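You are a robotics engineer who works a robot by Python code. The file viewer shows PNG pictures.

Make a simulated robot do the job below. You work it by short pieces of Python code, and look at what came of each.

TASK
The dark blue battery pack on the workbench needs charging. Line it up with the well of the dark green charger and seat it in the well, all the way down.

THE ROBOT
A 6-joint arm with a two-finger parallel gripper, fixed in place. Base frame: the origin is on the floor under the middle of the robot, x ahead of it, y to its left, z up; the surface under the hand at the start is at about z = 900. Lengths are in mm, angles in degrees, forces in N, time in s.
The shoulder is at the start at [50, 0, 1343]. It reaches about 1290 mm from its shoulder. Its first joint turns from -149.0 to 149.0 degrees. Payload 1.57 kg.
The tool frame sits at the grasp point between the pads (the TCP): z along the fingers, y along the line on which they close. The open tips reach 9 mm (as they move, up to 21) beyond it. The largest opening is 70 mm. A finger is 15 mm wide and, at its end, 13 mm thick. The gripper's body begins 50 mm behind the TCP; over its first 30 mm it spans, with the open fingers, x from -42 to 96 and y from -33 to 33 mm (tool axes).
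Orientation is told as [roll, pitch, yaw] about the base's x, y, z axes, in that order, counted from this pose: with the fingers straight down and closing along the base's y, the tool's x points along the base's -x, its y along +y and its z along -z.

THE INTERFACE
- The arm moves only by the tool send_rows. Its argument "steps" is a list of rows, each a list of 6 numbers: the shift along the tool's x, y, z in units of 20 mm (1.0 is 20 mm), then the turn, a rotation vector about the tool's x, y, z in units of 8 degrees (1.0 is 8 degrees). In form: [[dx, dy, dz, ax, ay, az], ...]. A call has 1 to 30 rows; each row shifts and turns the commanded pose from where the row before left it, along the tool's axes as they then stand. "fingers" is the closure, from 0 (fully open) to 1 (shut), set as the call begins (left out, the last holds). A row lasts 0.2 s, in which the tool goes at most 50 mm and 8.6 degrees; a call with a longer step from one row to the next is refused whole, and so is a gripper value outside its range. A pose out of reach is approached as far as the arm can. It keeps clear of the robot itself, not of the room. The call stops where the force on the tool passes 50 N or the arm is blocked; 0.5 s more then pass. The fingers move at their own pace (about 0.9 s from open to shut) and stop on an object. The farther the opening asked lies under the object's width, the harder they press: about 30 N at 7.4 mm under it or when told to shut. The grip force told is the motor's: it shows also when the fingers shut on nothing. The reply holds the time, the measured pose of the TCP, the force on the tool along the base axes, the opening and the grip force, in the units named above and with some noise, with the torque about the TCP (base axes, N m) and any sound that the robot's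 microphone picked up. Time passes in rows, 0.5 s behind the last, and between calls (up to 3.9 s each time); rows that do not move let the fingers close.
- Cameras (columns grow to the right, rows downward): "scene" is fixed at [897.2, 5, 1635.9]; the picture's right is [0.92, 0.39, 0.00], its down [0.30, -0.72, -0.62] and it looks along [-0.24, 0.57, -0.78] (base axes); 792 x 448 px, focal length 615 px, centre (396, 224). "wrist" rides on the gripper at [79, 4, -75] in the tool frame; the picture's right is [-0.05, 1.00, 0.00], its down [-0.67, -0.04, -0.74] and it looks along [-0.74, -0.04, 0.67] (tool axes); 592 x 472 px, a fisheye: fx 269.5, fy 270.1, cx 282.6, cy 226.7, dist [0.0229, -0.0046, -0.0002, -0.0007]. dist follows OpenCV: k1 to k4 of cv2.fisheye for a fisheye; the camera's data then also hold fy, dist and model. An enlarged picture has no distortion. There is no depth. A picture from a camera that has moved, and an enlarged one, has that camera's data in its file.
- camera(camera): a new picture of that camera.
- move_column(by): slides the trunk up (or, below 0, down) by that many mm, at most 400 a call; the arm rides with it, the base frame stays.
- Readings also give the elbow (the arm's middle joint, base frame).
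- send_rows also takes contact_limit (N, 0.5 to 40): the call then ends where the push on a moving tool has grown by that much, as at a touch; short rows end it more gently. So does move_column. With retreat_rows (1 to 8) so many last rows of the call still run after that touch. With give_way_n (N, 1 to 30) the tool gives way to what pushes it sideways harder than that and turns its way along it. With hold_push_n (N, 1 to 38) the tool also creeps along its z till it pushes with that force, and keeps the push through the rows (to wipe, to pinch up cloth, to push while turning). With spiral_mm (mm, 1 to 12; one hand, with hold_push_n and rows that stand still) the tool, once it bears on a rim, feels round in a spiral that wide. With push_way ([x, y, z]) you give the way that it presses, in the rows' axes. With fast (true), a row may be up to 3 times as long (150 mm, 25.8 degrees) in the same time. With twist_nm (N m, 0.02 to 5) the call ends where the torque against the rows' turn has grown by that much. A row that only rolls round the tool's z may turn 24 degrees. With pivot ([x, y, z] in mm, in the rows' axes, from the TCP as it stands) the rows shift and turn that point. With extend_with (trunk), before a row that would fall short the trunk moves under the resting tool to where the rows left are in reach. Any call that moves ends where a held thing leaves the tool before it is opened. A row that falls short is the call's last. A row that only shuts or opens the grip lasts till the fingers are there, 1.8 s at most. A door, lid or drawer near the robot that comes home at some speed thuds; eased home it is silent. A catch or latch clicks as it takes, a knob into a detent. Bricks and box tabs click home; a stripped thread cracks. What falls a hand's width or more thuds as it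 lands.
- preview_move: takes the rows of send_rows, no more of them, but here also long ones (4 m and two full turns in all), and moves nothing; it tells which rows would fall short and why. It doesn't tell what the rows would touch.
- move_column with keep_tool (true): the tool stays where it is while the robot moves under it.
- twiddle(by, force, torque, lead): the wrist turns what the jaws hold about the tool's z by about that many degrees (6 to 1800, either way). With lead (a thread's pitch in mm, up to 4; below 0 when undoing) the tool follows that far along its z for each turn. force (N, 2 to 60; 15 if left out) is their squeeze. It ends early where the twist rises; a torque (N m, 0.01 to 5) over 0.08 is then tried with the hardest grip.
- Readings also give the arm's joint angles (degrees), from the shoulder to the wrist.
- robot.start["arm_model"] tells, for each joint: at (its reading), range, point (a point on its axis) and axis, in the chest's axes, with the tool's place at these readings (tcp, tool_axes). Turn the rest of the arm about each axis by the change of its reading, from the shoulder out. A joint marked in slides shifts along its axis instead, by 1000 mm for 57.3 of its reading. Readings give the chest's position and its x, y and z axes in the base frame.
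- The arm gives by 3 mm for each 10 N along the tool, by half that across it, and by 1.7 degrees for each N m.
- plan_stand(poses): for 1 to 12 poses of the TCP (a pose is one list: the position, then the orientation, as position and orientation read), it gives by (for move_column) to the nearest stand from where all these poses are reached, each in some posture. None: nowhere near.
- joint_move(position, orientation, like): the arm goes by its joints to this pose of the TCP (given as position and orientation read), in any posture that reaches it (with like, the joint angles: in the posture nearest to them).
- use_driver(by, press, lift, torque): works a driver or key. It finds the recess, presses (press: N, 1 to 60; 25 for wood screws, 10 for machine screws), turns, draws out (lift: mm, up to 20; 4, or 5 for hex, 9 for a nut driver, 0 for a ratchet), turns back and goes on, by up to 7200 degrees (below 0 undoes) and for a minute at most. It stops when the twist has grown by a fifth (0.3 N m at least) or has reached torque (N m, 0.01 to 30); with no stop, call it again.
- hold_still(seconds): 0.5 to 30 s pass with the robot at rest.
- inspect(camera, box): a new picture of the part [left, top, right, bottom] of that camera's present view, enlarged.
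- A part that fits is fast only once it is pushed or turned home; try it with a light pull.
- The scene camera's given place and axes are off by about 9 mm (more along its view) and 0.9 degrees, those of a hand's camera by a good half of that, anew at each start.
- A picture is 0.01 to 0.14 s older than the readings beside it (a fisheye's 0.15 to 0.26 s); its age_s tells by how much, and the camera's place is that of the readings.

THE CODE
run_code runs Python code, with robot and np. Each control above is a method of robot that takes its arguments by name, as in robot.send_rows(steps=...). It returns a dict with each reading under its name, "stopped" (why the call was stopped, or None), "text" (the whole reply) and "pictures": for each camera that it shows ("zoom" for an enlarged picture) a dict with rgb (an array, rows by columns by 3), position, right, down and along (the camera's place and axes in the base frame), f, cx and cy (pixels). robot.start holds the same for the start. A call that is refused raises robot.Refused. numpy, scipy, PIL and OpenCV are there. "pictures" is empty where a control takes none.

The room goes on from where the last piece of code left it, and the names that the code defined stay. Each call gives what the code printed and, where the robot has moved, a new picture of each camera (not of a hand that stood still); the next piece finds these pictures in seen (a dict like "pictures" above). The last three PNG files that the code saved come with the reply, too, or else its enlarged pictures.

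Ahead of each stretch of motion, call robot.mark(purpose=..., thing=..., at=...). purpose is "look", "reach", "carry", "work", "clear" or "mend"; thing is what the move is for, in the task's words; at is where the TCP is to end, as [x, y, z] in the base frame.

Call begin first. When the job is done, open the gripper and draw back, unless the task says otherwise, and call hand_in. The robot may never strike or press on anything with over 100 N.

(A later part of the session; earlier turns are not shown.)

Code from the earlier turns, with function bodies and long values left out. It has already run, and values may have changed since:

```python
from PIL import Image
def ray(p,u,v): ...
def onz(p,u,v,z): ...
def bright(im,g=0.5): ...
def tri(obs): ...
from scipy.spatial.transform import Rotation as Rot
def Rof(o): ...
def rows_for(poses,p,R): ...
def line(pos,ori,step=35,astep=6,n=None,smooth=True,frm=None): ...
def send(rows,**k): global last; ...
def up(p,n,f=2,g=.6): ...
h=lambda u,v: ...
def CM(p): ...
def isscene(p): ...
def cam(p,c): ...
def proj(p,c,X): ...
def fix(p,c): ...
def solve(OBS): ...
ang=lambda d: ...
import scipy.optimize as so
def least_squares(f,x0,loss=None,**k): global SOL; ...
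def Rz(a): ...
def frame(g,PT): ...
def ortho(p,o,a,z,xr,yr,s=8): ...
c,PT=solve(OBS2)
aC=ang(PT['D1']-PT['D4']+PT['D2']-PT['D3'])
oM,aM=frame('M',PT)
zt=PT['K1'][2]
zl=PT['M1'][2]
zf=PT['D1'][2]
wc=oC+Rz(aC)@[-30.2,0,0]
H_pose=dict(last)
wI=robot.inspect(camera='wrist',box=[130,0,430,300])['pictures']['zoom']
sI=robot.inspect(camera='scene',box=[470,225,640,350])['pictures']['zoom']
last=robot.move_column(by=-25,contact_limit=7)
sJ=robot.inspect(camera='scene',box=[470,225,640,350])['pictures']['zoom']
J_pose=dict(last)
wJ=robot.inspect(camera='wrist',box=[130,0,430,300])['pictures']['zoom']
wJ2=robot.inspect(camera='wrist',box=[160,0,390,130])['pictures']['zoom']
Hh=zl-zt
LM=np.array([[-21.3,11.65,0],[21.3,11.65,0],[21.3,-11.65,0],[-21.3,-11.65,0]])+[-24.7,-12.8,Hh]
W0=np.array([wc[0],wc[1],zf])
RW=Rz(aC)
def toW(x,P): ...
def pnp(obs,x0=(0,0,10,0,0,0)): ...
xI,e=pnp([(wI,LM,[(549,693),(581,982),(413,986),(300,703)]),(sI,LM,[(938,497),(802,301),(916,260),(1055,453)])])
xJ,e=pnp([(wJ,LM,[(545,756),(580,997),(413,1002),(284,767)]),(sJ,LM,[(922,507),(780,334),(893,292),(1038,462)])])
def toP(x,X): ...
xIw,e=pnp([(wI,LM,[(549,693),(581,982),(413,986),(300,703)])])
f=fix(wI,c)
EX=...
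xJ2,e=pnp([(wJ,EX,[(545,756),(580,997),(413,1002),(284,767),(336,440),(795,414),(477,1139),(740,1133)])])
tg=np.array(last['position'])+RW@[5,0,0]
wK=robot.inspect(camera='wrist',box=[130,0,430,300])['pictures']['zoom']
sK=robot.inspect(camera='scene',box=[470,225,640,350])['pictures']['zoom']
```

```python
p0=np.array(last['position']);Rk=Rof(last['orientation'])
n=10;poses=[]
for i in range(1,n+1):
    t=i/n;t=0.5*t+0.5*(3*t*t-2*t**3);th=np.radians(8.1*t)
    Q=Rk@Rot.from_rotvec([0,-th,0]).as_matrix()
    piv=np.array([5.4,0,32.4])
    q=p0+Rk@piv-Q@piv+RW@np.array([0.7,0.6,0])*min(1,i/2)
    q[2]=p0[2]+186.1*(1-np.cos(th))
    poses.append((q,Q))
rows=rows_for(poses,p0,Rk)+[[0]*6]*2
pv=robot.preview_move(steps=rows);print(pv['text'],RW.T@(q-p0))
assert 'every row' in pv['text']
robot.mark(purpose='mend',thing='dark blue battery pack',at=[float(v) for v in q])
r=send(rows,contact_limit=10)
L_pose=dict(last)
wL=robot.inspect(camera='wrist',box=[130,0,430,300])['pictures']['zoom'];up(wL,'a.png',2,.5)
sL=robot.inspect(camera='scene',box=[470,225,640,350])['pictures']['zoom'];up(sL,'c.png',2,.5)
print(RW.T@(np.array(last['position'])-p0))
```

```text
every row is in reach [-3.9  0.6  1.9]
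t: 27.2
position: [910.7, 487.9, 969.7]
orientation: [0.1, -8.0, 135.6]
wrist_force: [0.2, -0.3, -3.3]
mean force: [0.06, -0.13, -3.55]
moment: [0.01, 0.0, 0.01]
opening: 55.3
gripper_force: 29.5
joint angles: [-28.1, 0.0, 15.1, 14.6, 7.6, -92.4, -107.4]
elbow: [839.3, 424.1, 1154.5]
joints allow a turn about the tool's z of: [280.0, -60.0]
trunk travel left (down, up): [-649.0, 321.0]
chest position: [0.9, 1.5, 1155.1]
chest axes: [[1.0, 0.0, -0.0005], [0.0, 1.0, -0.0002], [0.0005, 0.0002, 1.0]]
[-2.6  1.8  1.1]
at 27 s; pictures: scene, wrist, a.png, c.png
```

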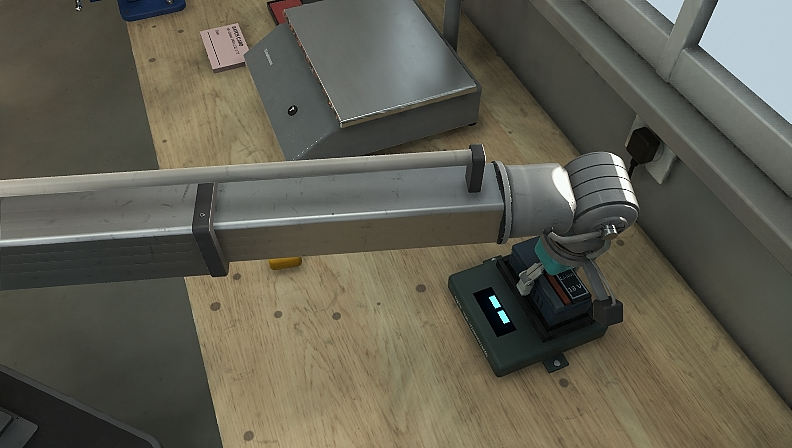

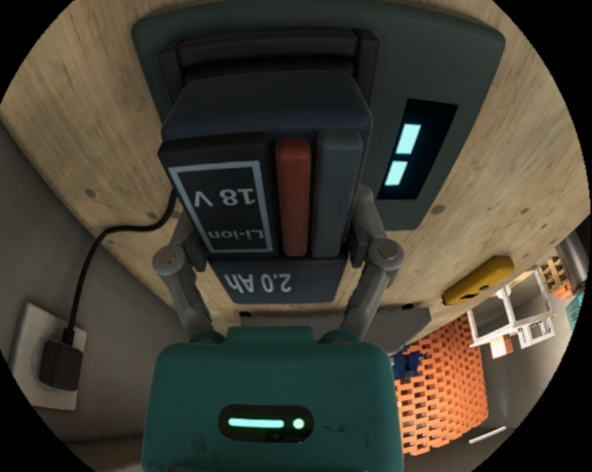

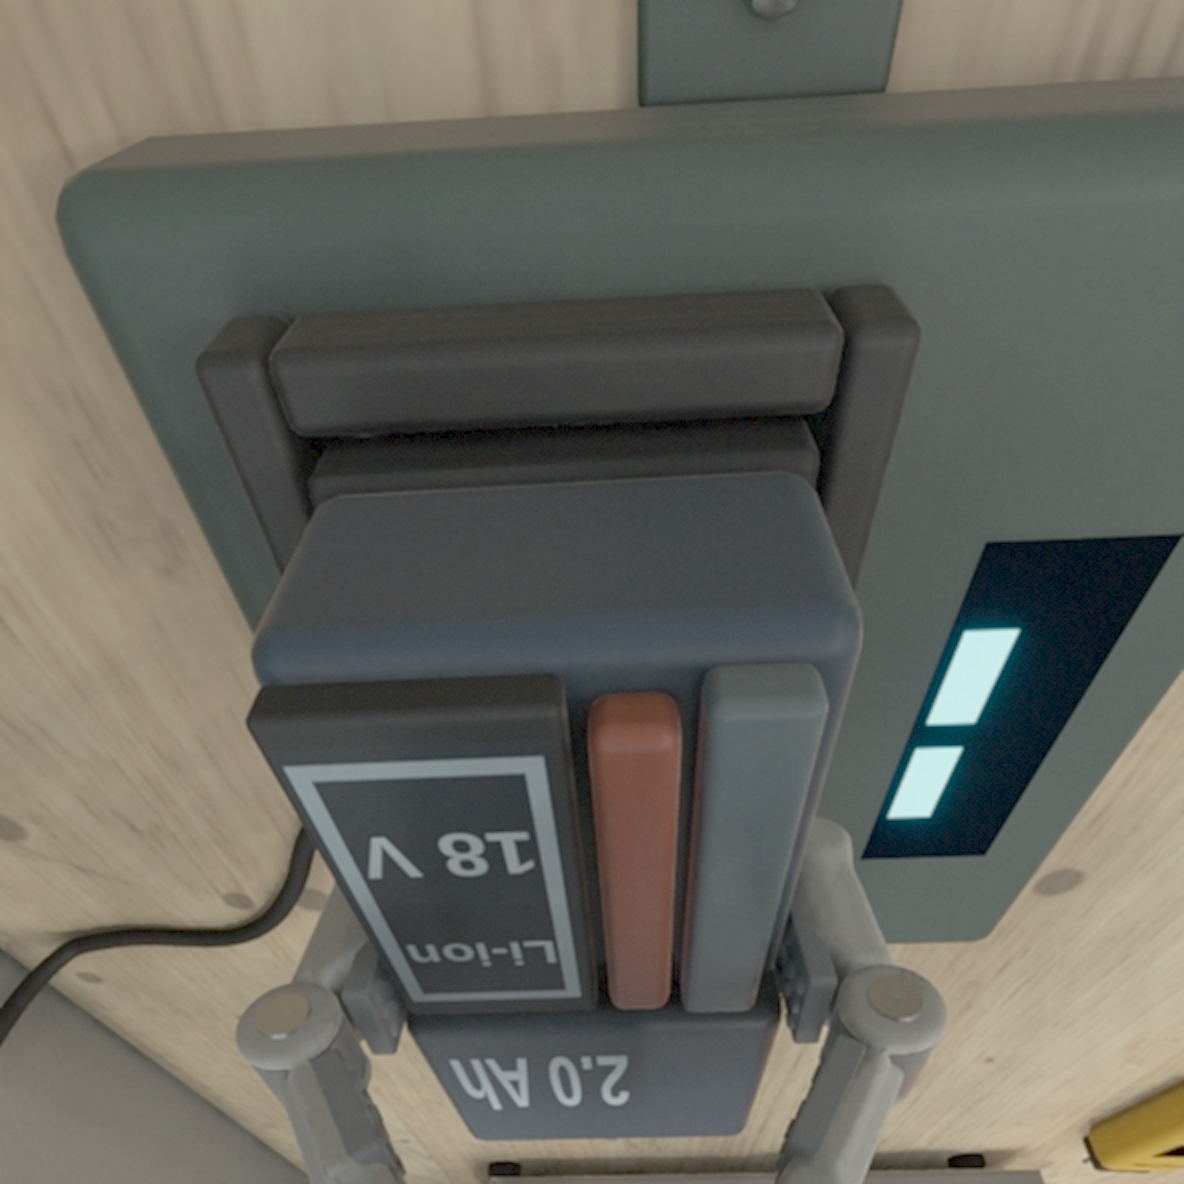

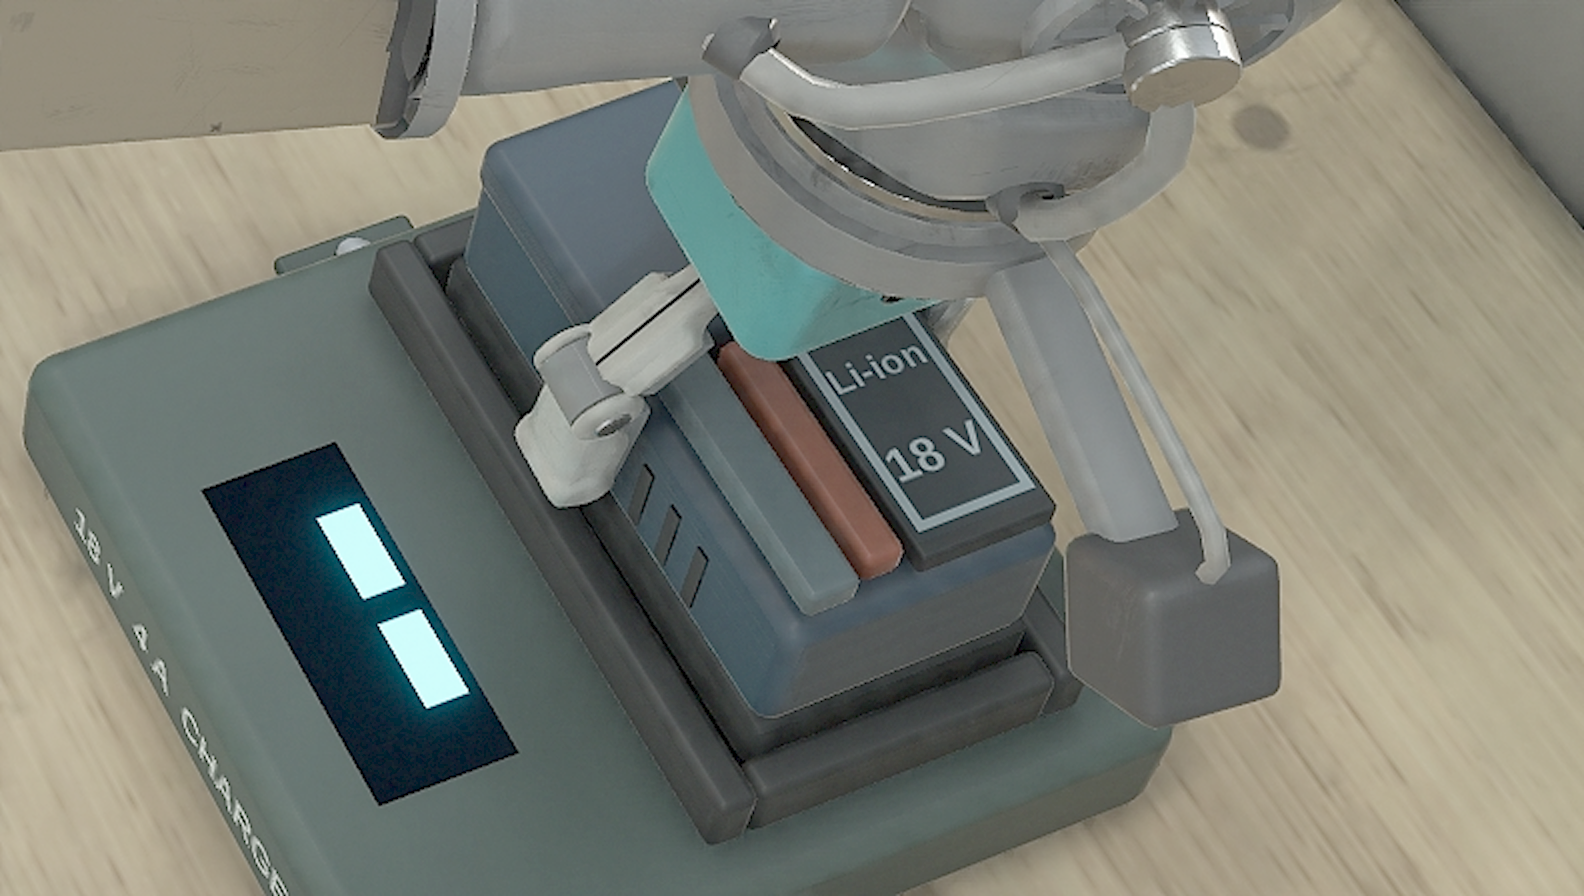

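```python
robot.mark(purpose='work',thing='dark blue battery pack',at=[float(last['position'][0]),float(last['position'][1]),962])
last=robot.move_column(by=-13,contact_limit=16);print(last['text'])
M_pose=dict(last)
wM=robot.inspect(camera='wrist',box=[130,0,430,300])['pictures']['zoom'];up(wM,'a.png',2,.5)
sM=robot.inspect(camera='scene',box=[470,225,640,350])['pictures']['zoom'];up(sM,'c.png',2,.5)
```

```text
t: 28.7
position: [911.8, 489.2, 960.4]
orientation: [0.0, -8.1, 135.7]
wrist_force: [-0.3, 0.2, 3.3]
moment: [0.0, -0.14, -0.01]
opening: 55.3
gripper_force: 30.1
joint angles: [-28.1, 0.0, 15.1, 14.6, 7.7, -92.3, -107.4]
elbow: [841.3, 422.5, 1145.3]
trunk travel left (down, up): [-640.0, 330.0]
chest position: [-0.1, -0.1, 1145.7]
chest axes: [[1.0, 0.0, 0.0001], [0.0, 1.0, 0.0001], [-0.0001, -0.0001, 1.0]]
stopped: the force on the tool changed by as much as was asked; the commanded pose is now the measured one
at 29 s; pictures: scene, wrist, a.png, c.png
```

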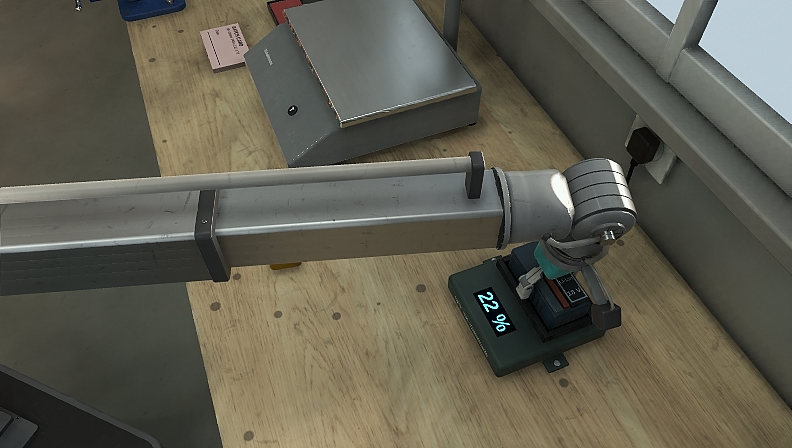

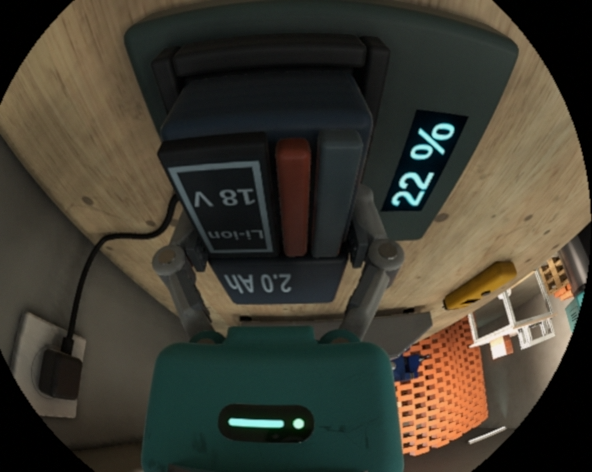

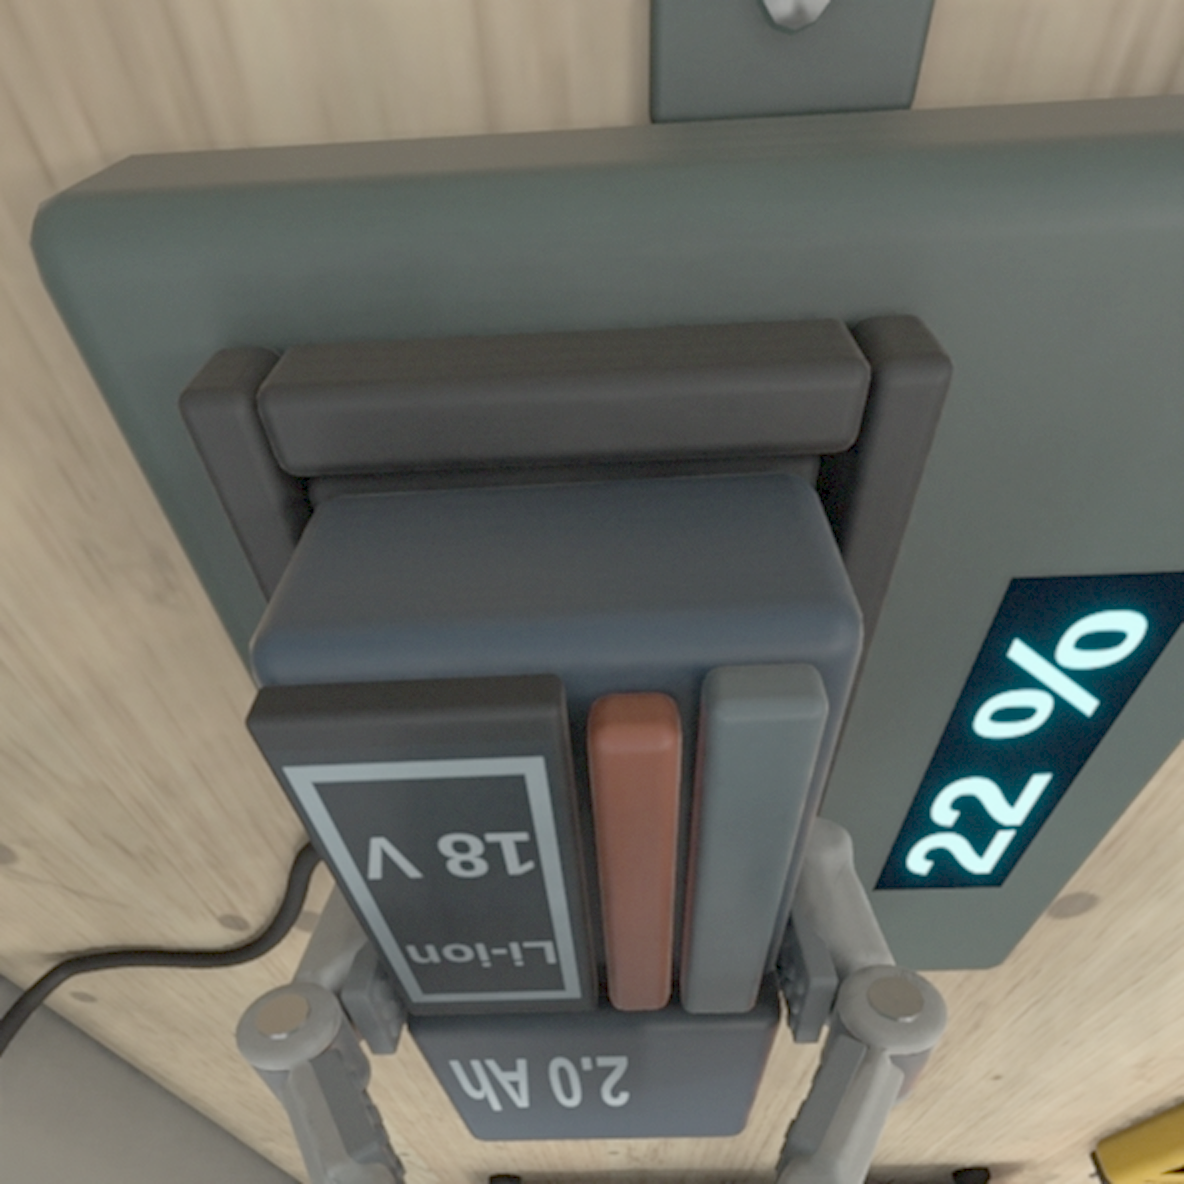

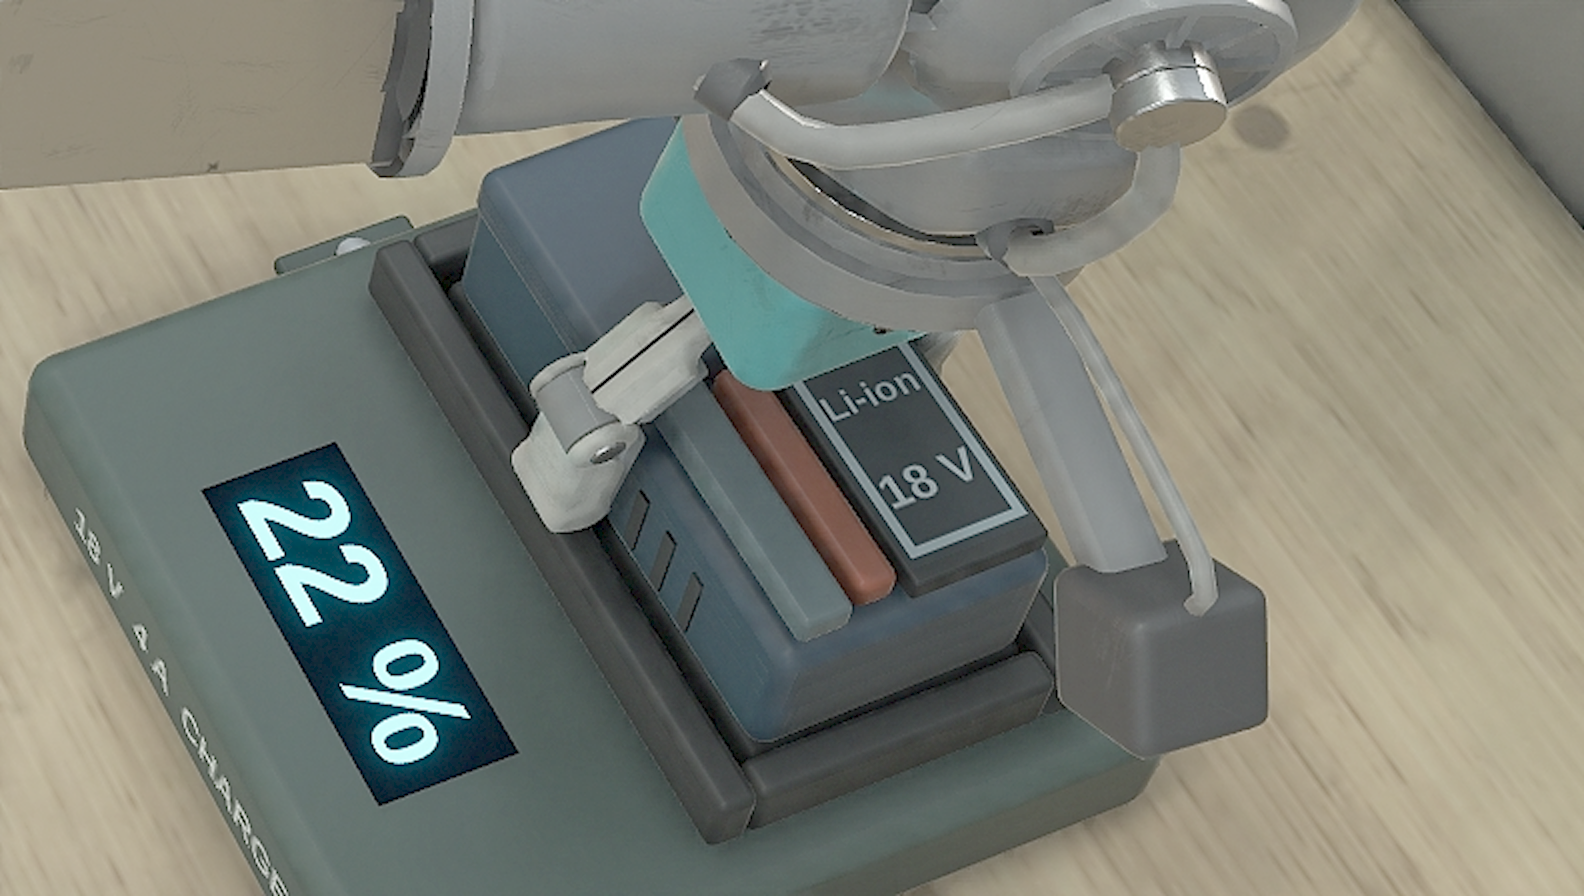

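```python
xM,e=pnp([(wM,LM,[(545,756),(580,997),(413,1002),(284,767)]),(sM,LM[[0,3]],[(912,559),(1028,513)])],x0=(0,0,0,0,0,0));print(np.round(xM,2),e)
assert abs(xM[2])<2 and abs(xM[4])<1
robot.mark(purpose='clear',thing='dark blue battery pack',at=[float(last['position'][0]),float(last['position'][1]),1090])
r=send([[0]*6],fingers=0.0)
assert last['opening']>67
last=robot.move_column(by=130);print(last['text'])
sN=robot.inspect(camera='scene',box=[450,220,640,370])['pictures']['zoom'];up(sN,'c.png',2,.6)
wN=robot.inspect(camera='wrist',box=[190,0,410,220])['pictures']['zoom'];up(wN,'a.png',2,.6)
```

```text
[-0.2 -1.3 -0.5 -0.  -0.8  0.1] 1.7319950376122506
t: 29.9
position: [912.3, 489.6, 960.3]
orientation: [0.2, -7.9, 135.6]
wrist_force: [-0.9, 0.5, 0.7]
mean force: [-0.06, 0.3, -1.16]
moment: [-0.02, -0.01, -0.03]
opening: 69.6
gripper_force: 0.0
joint angles: [-28.1, 0.0, 15.1, 14.6, 7.6, -92.4, -107.3]
elbow: [842.8, 421.0, 1144.3]
joints allow a turn about the tool's z of: [280.0, -60.0]
trunk travel left (down, up): [-640.0, 330.0]
chest position: [0.2, 0.1, 1146.0]
chest axes: [[1.0, 0.0, -0.0002], [0.0, 1.0, -0.0001], [0.0002, 0.0001, 1.0]]
t: 31.9
position: [912.9, 488.0, 1089.3]
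orientation: [0.2, -7.9, 135.6]
wrist_force: [-0.7, 0.1, 0.5]
moment: [-0.01, 0.0, -0.01]
opening: 69.6
gripper_force: 0.1
joint angles: [-28.1, 0.0, 15.1, 14.6, 7.5, -92.4, -107.3]
elbow: [842.7, 424.1, 1275.6]
trunk travel left (down, up): [-770.0, 200.0]
chest position: [0.3, -0.3, 1275.4]
chest axes: [[1.0, 0.0, -0.0003], [0.0, 1.0, -0.0001], [0.0003, 0.0001, 1.0]]
at 32 s; pictures: scene, wrist, c.png, a.png
```

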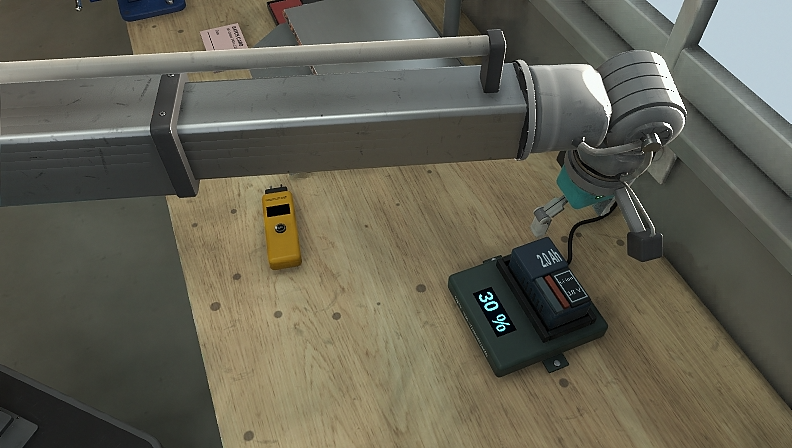

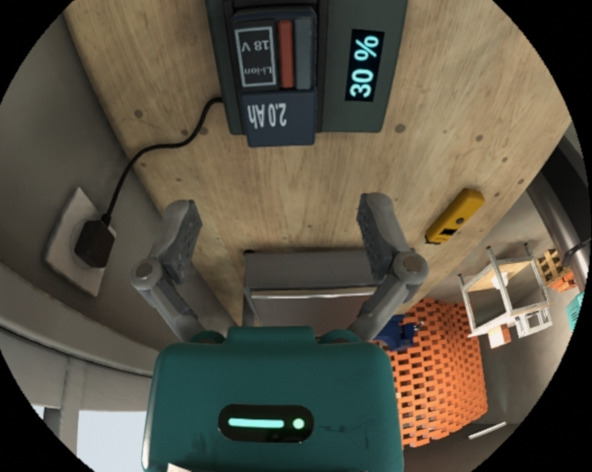

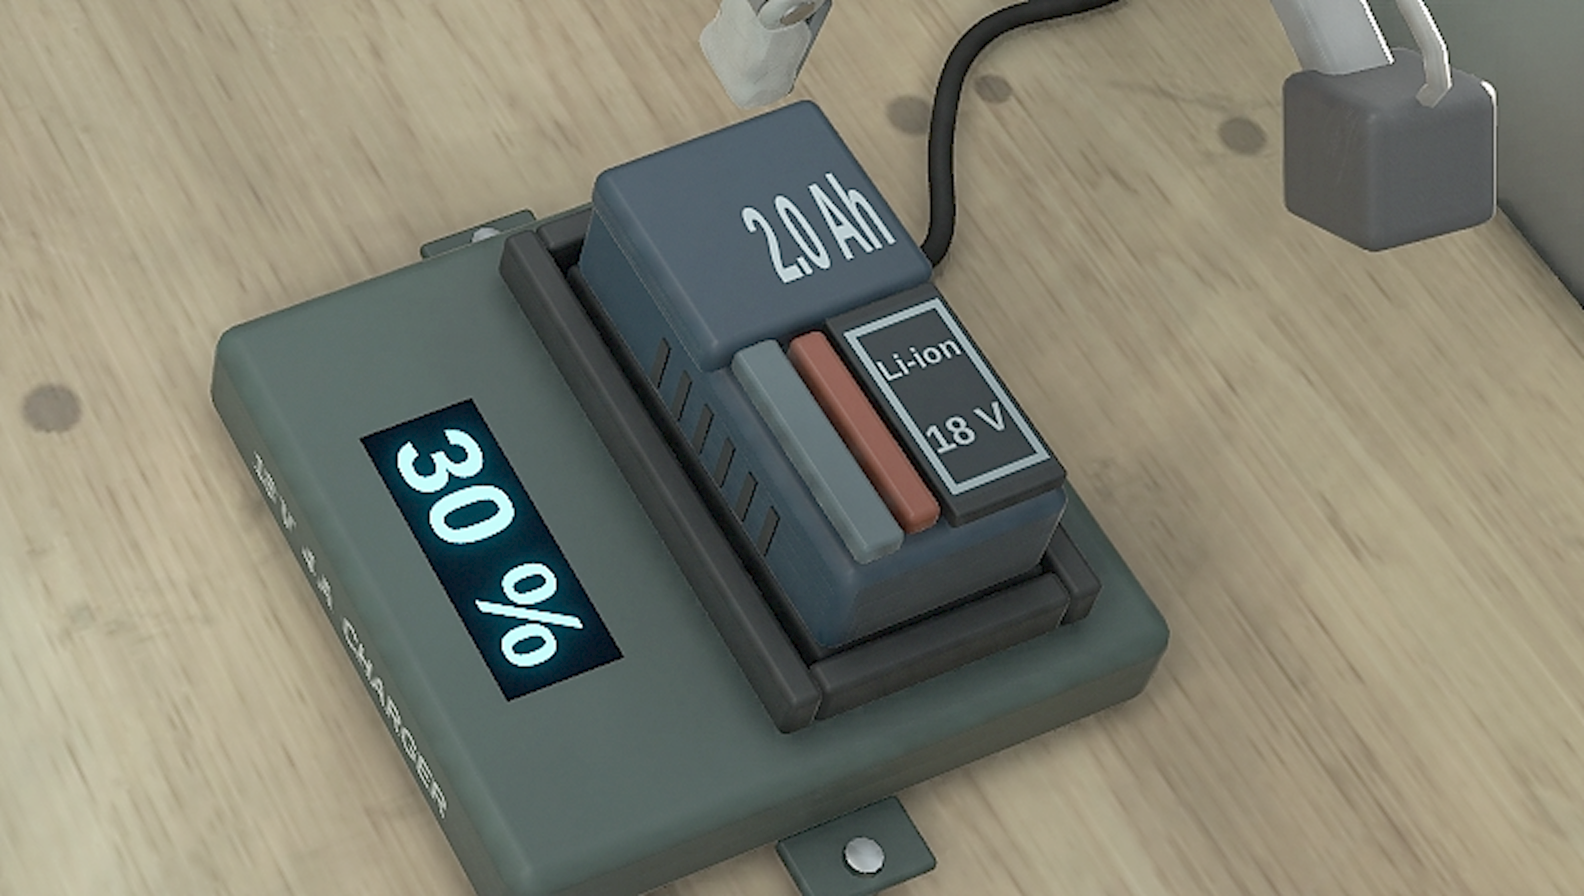

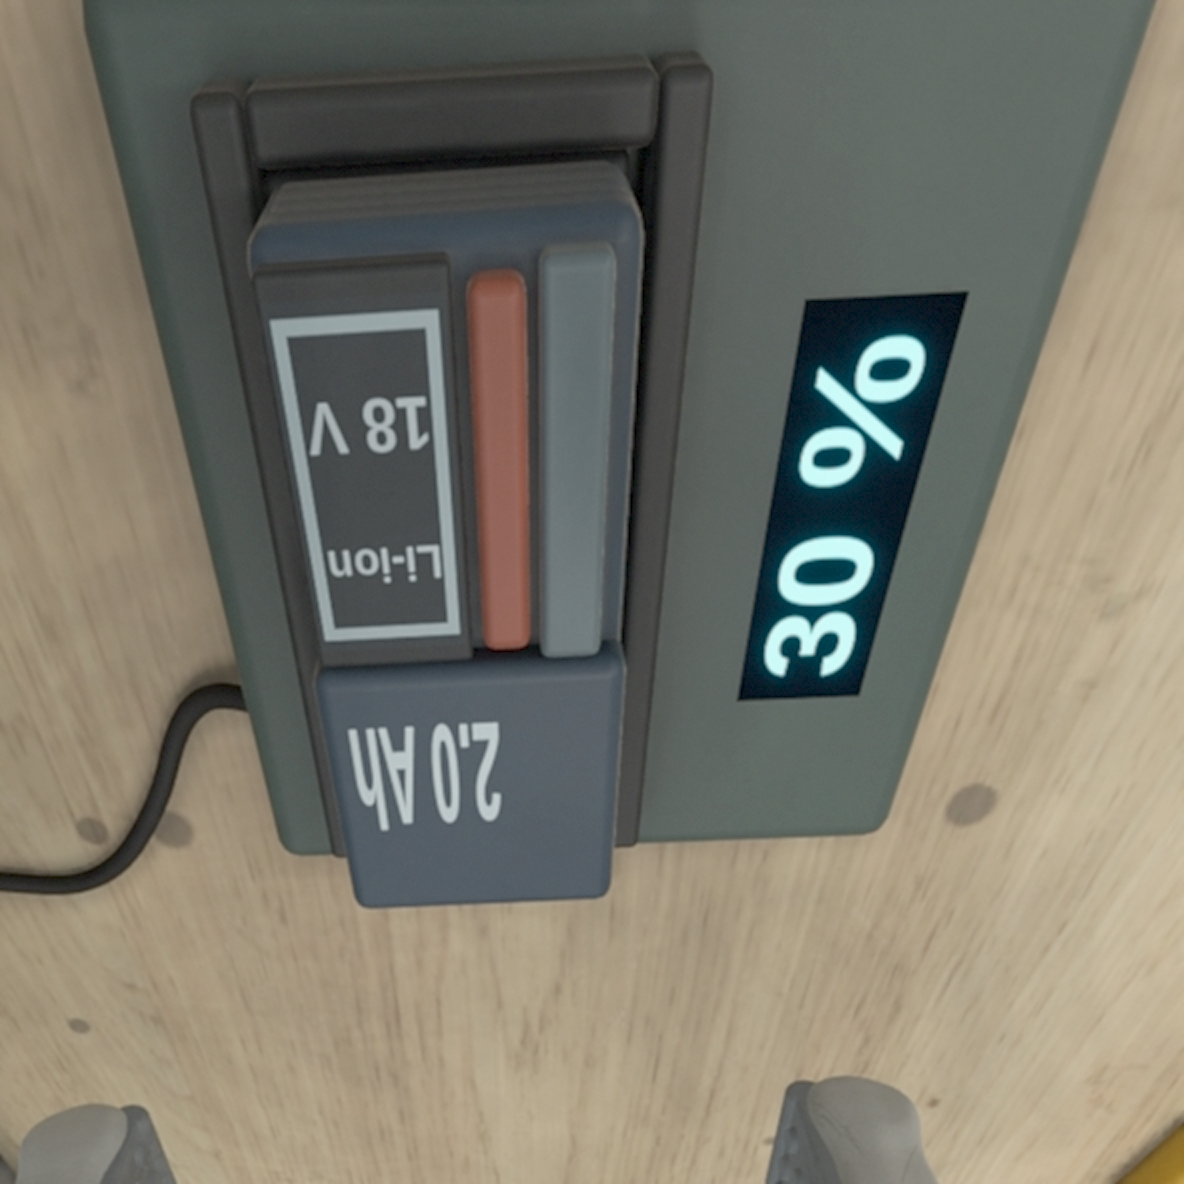

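Request:
hand_in()

```text
Handed in.
```

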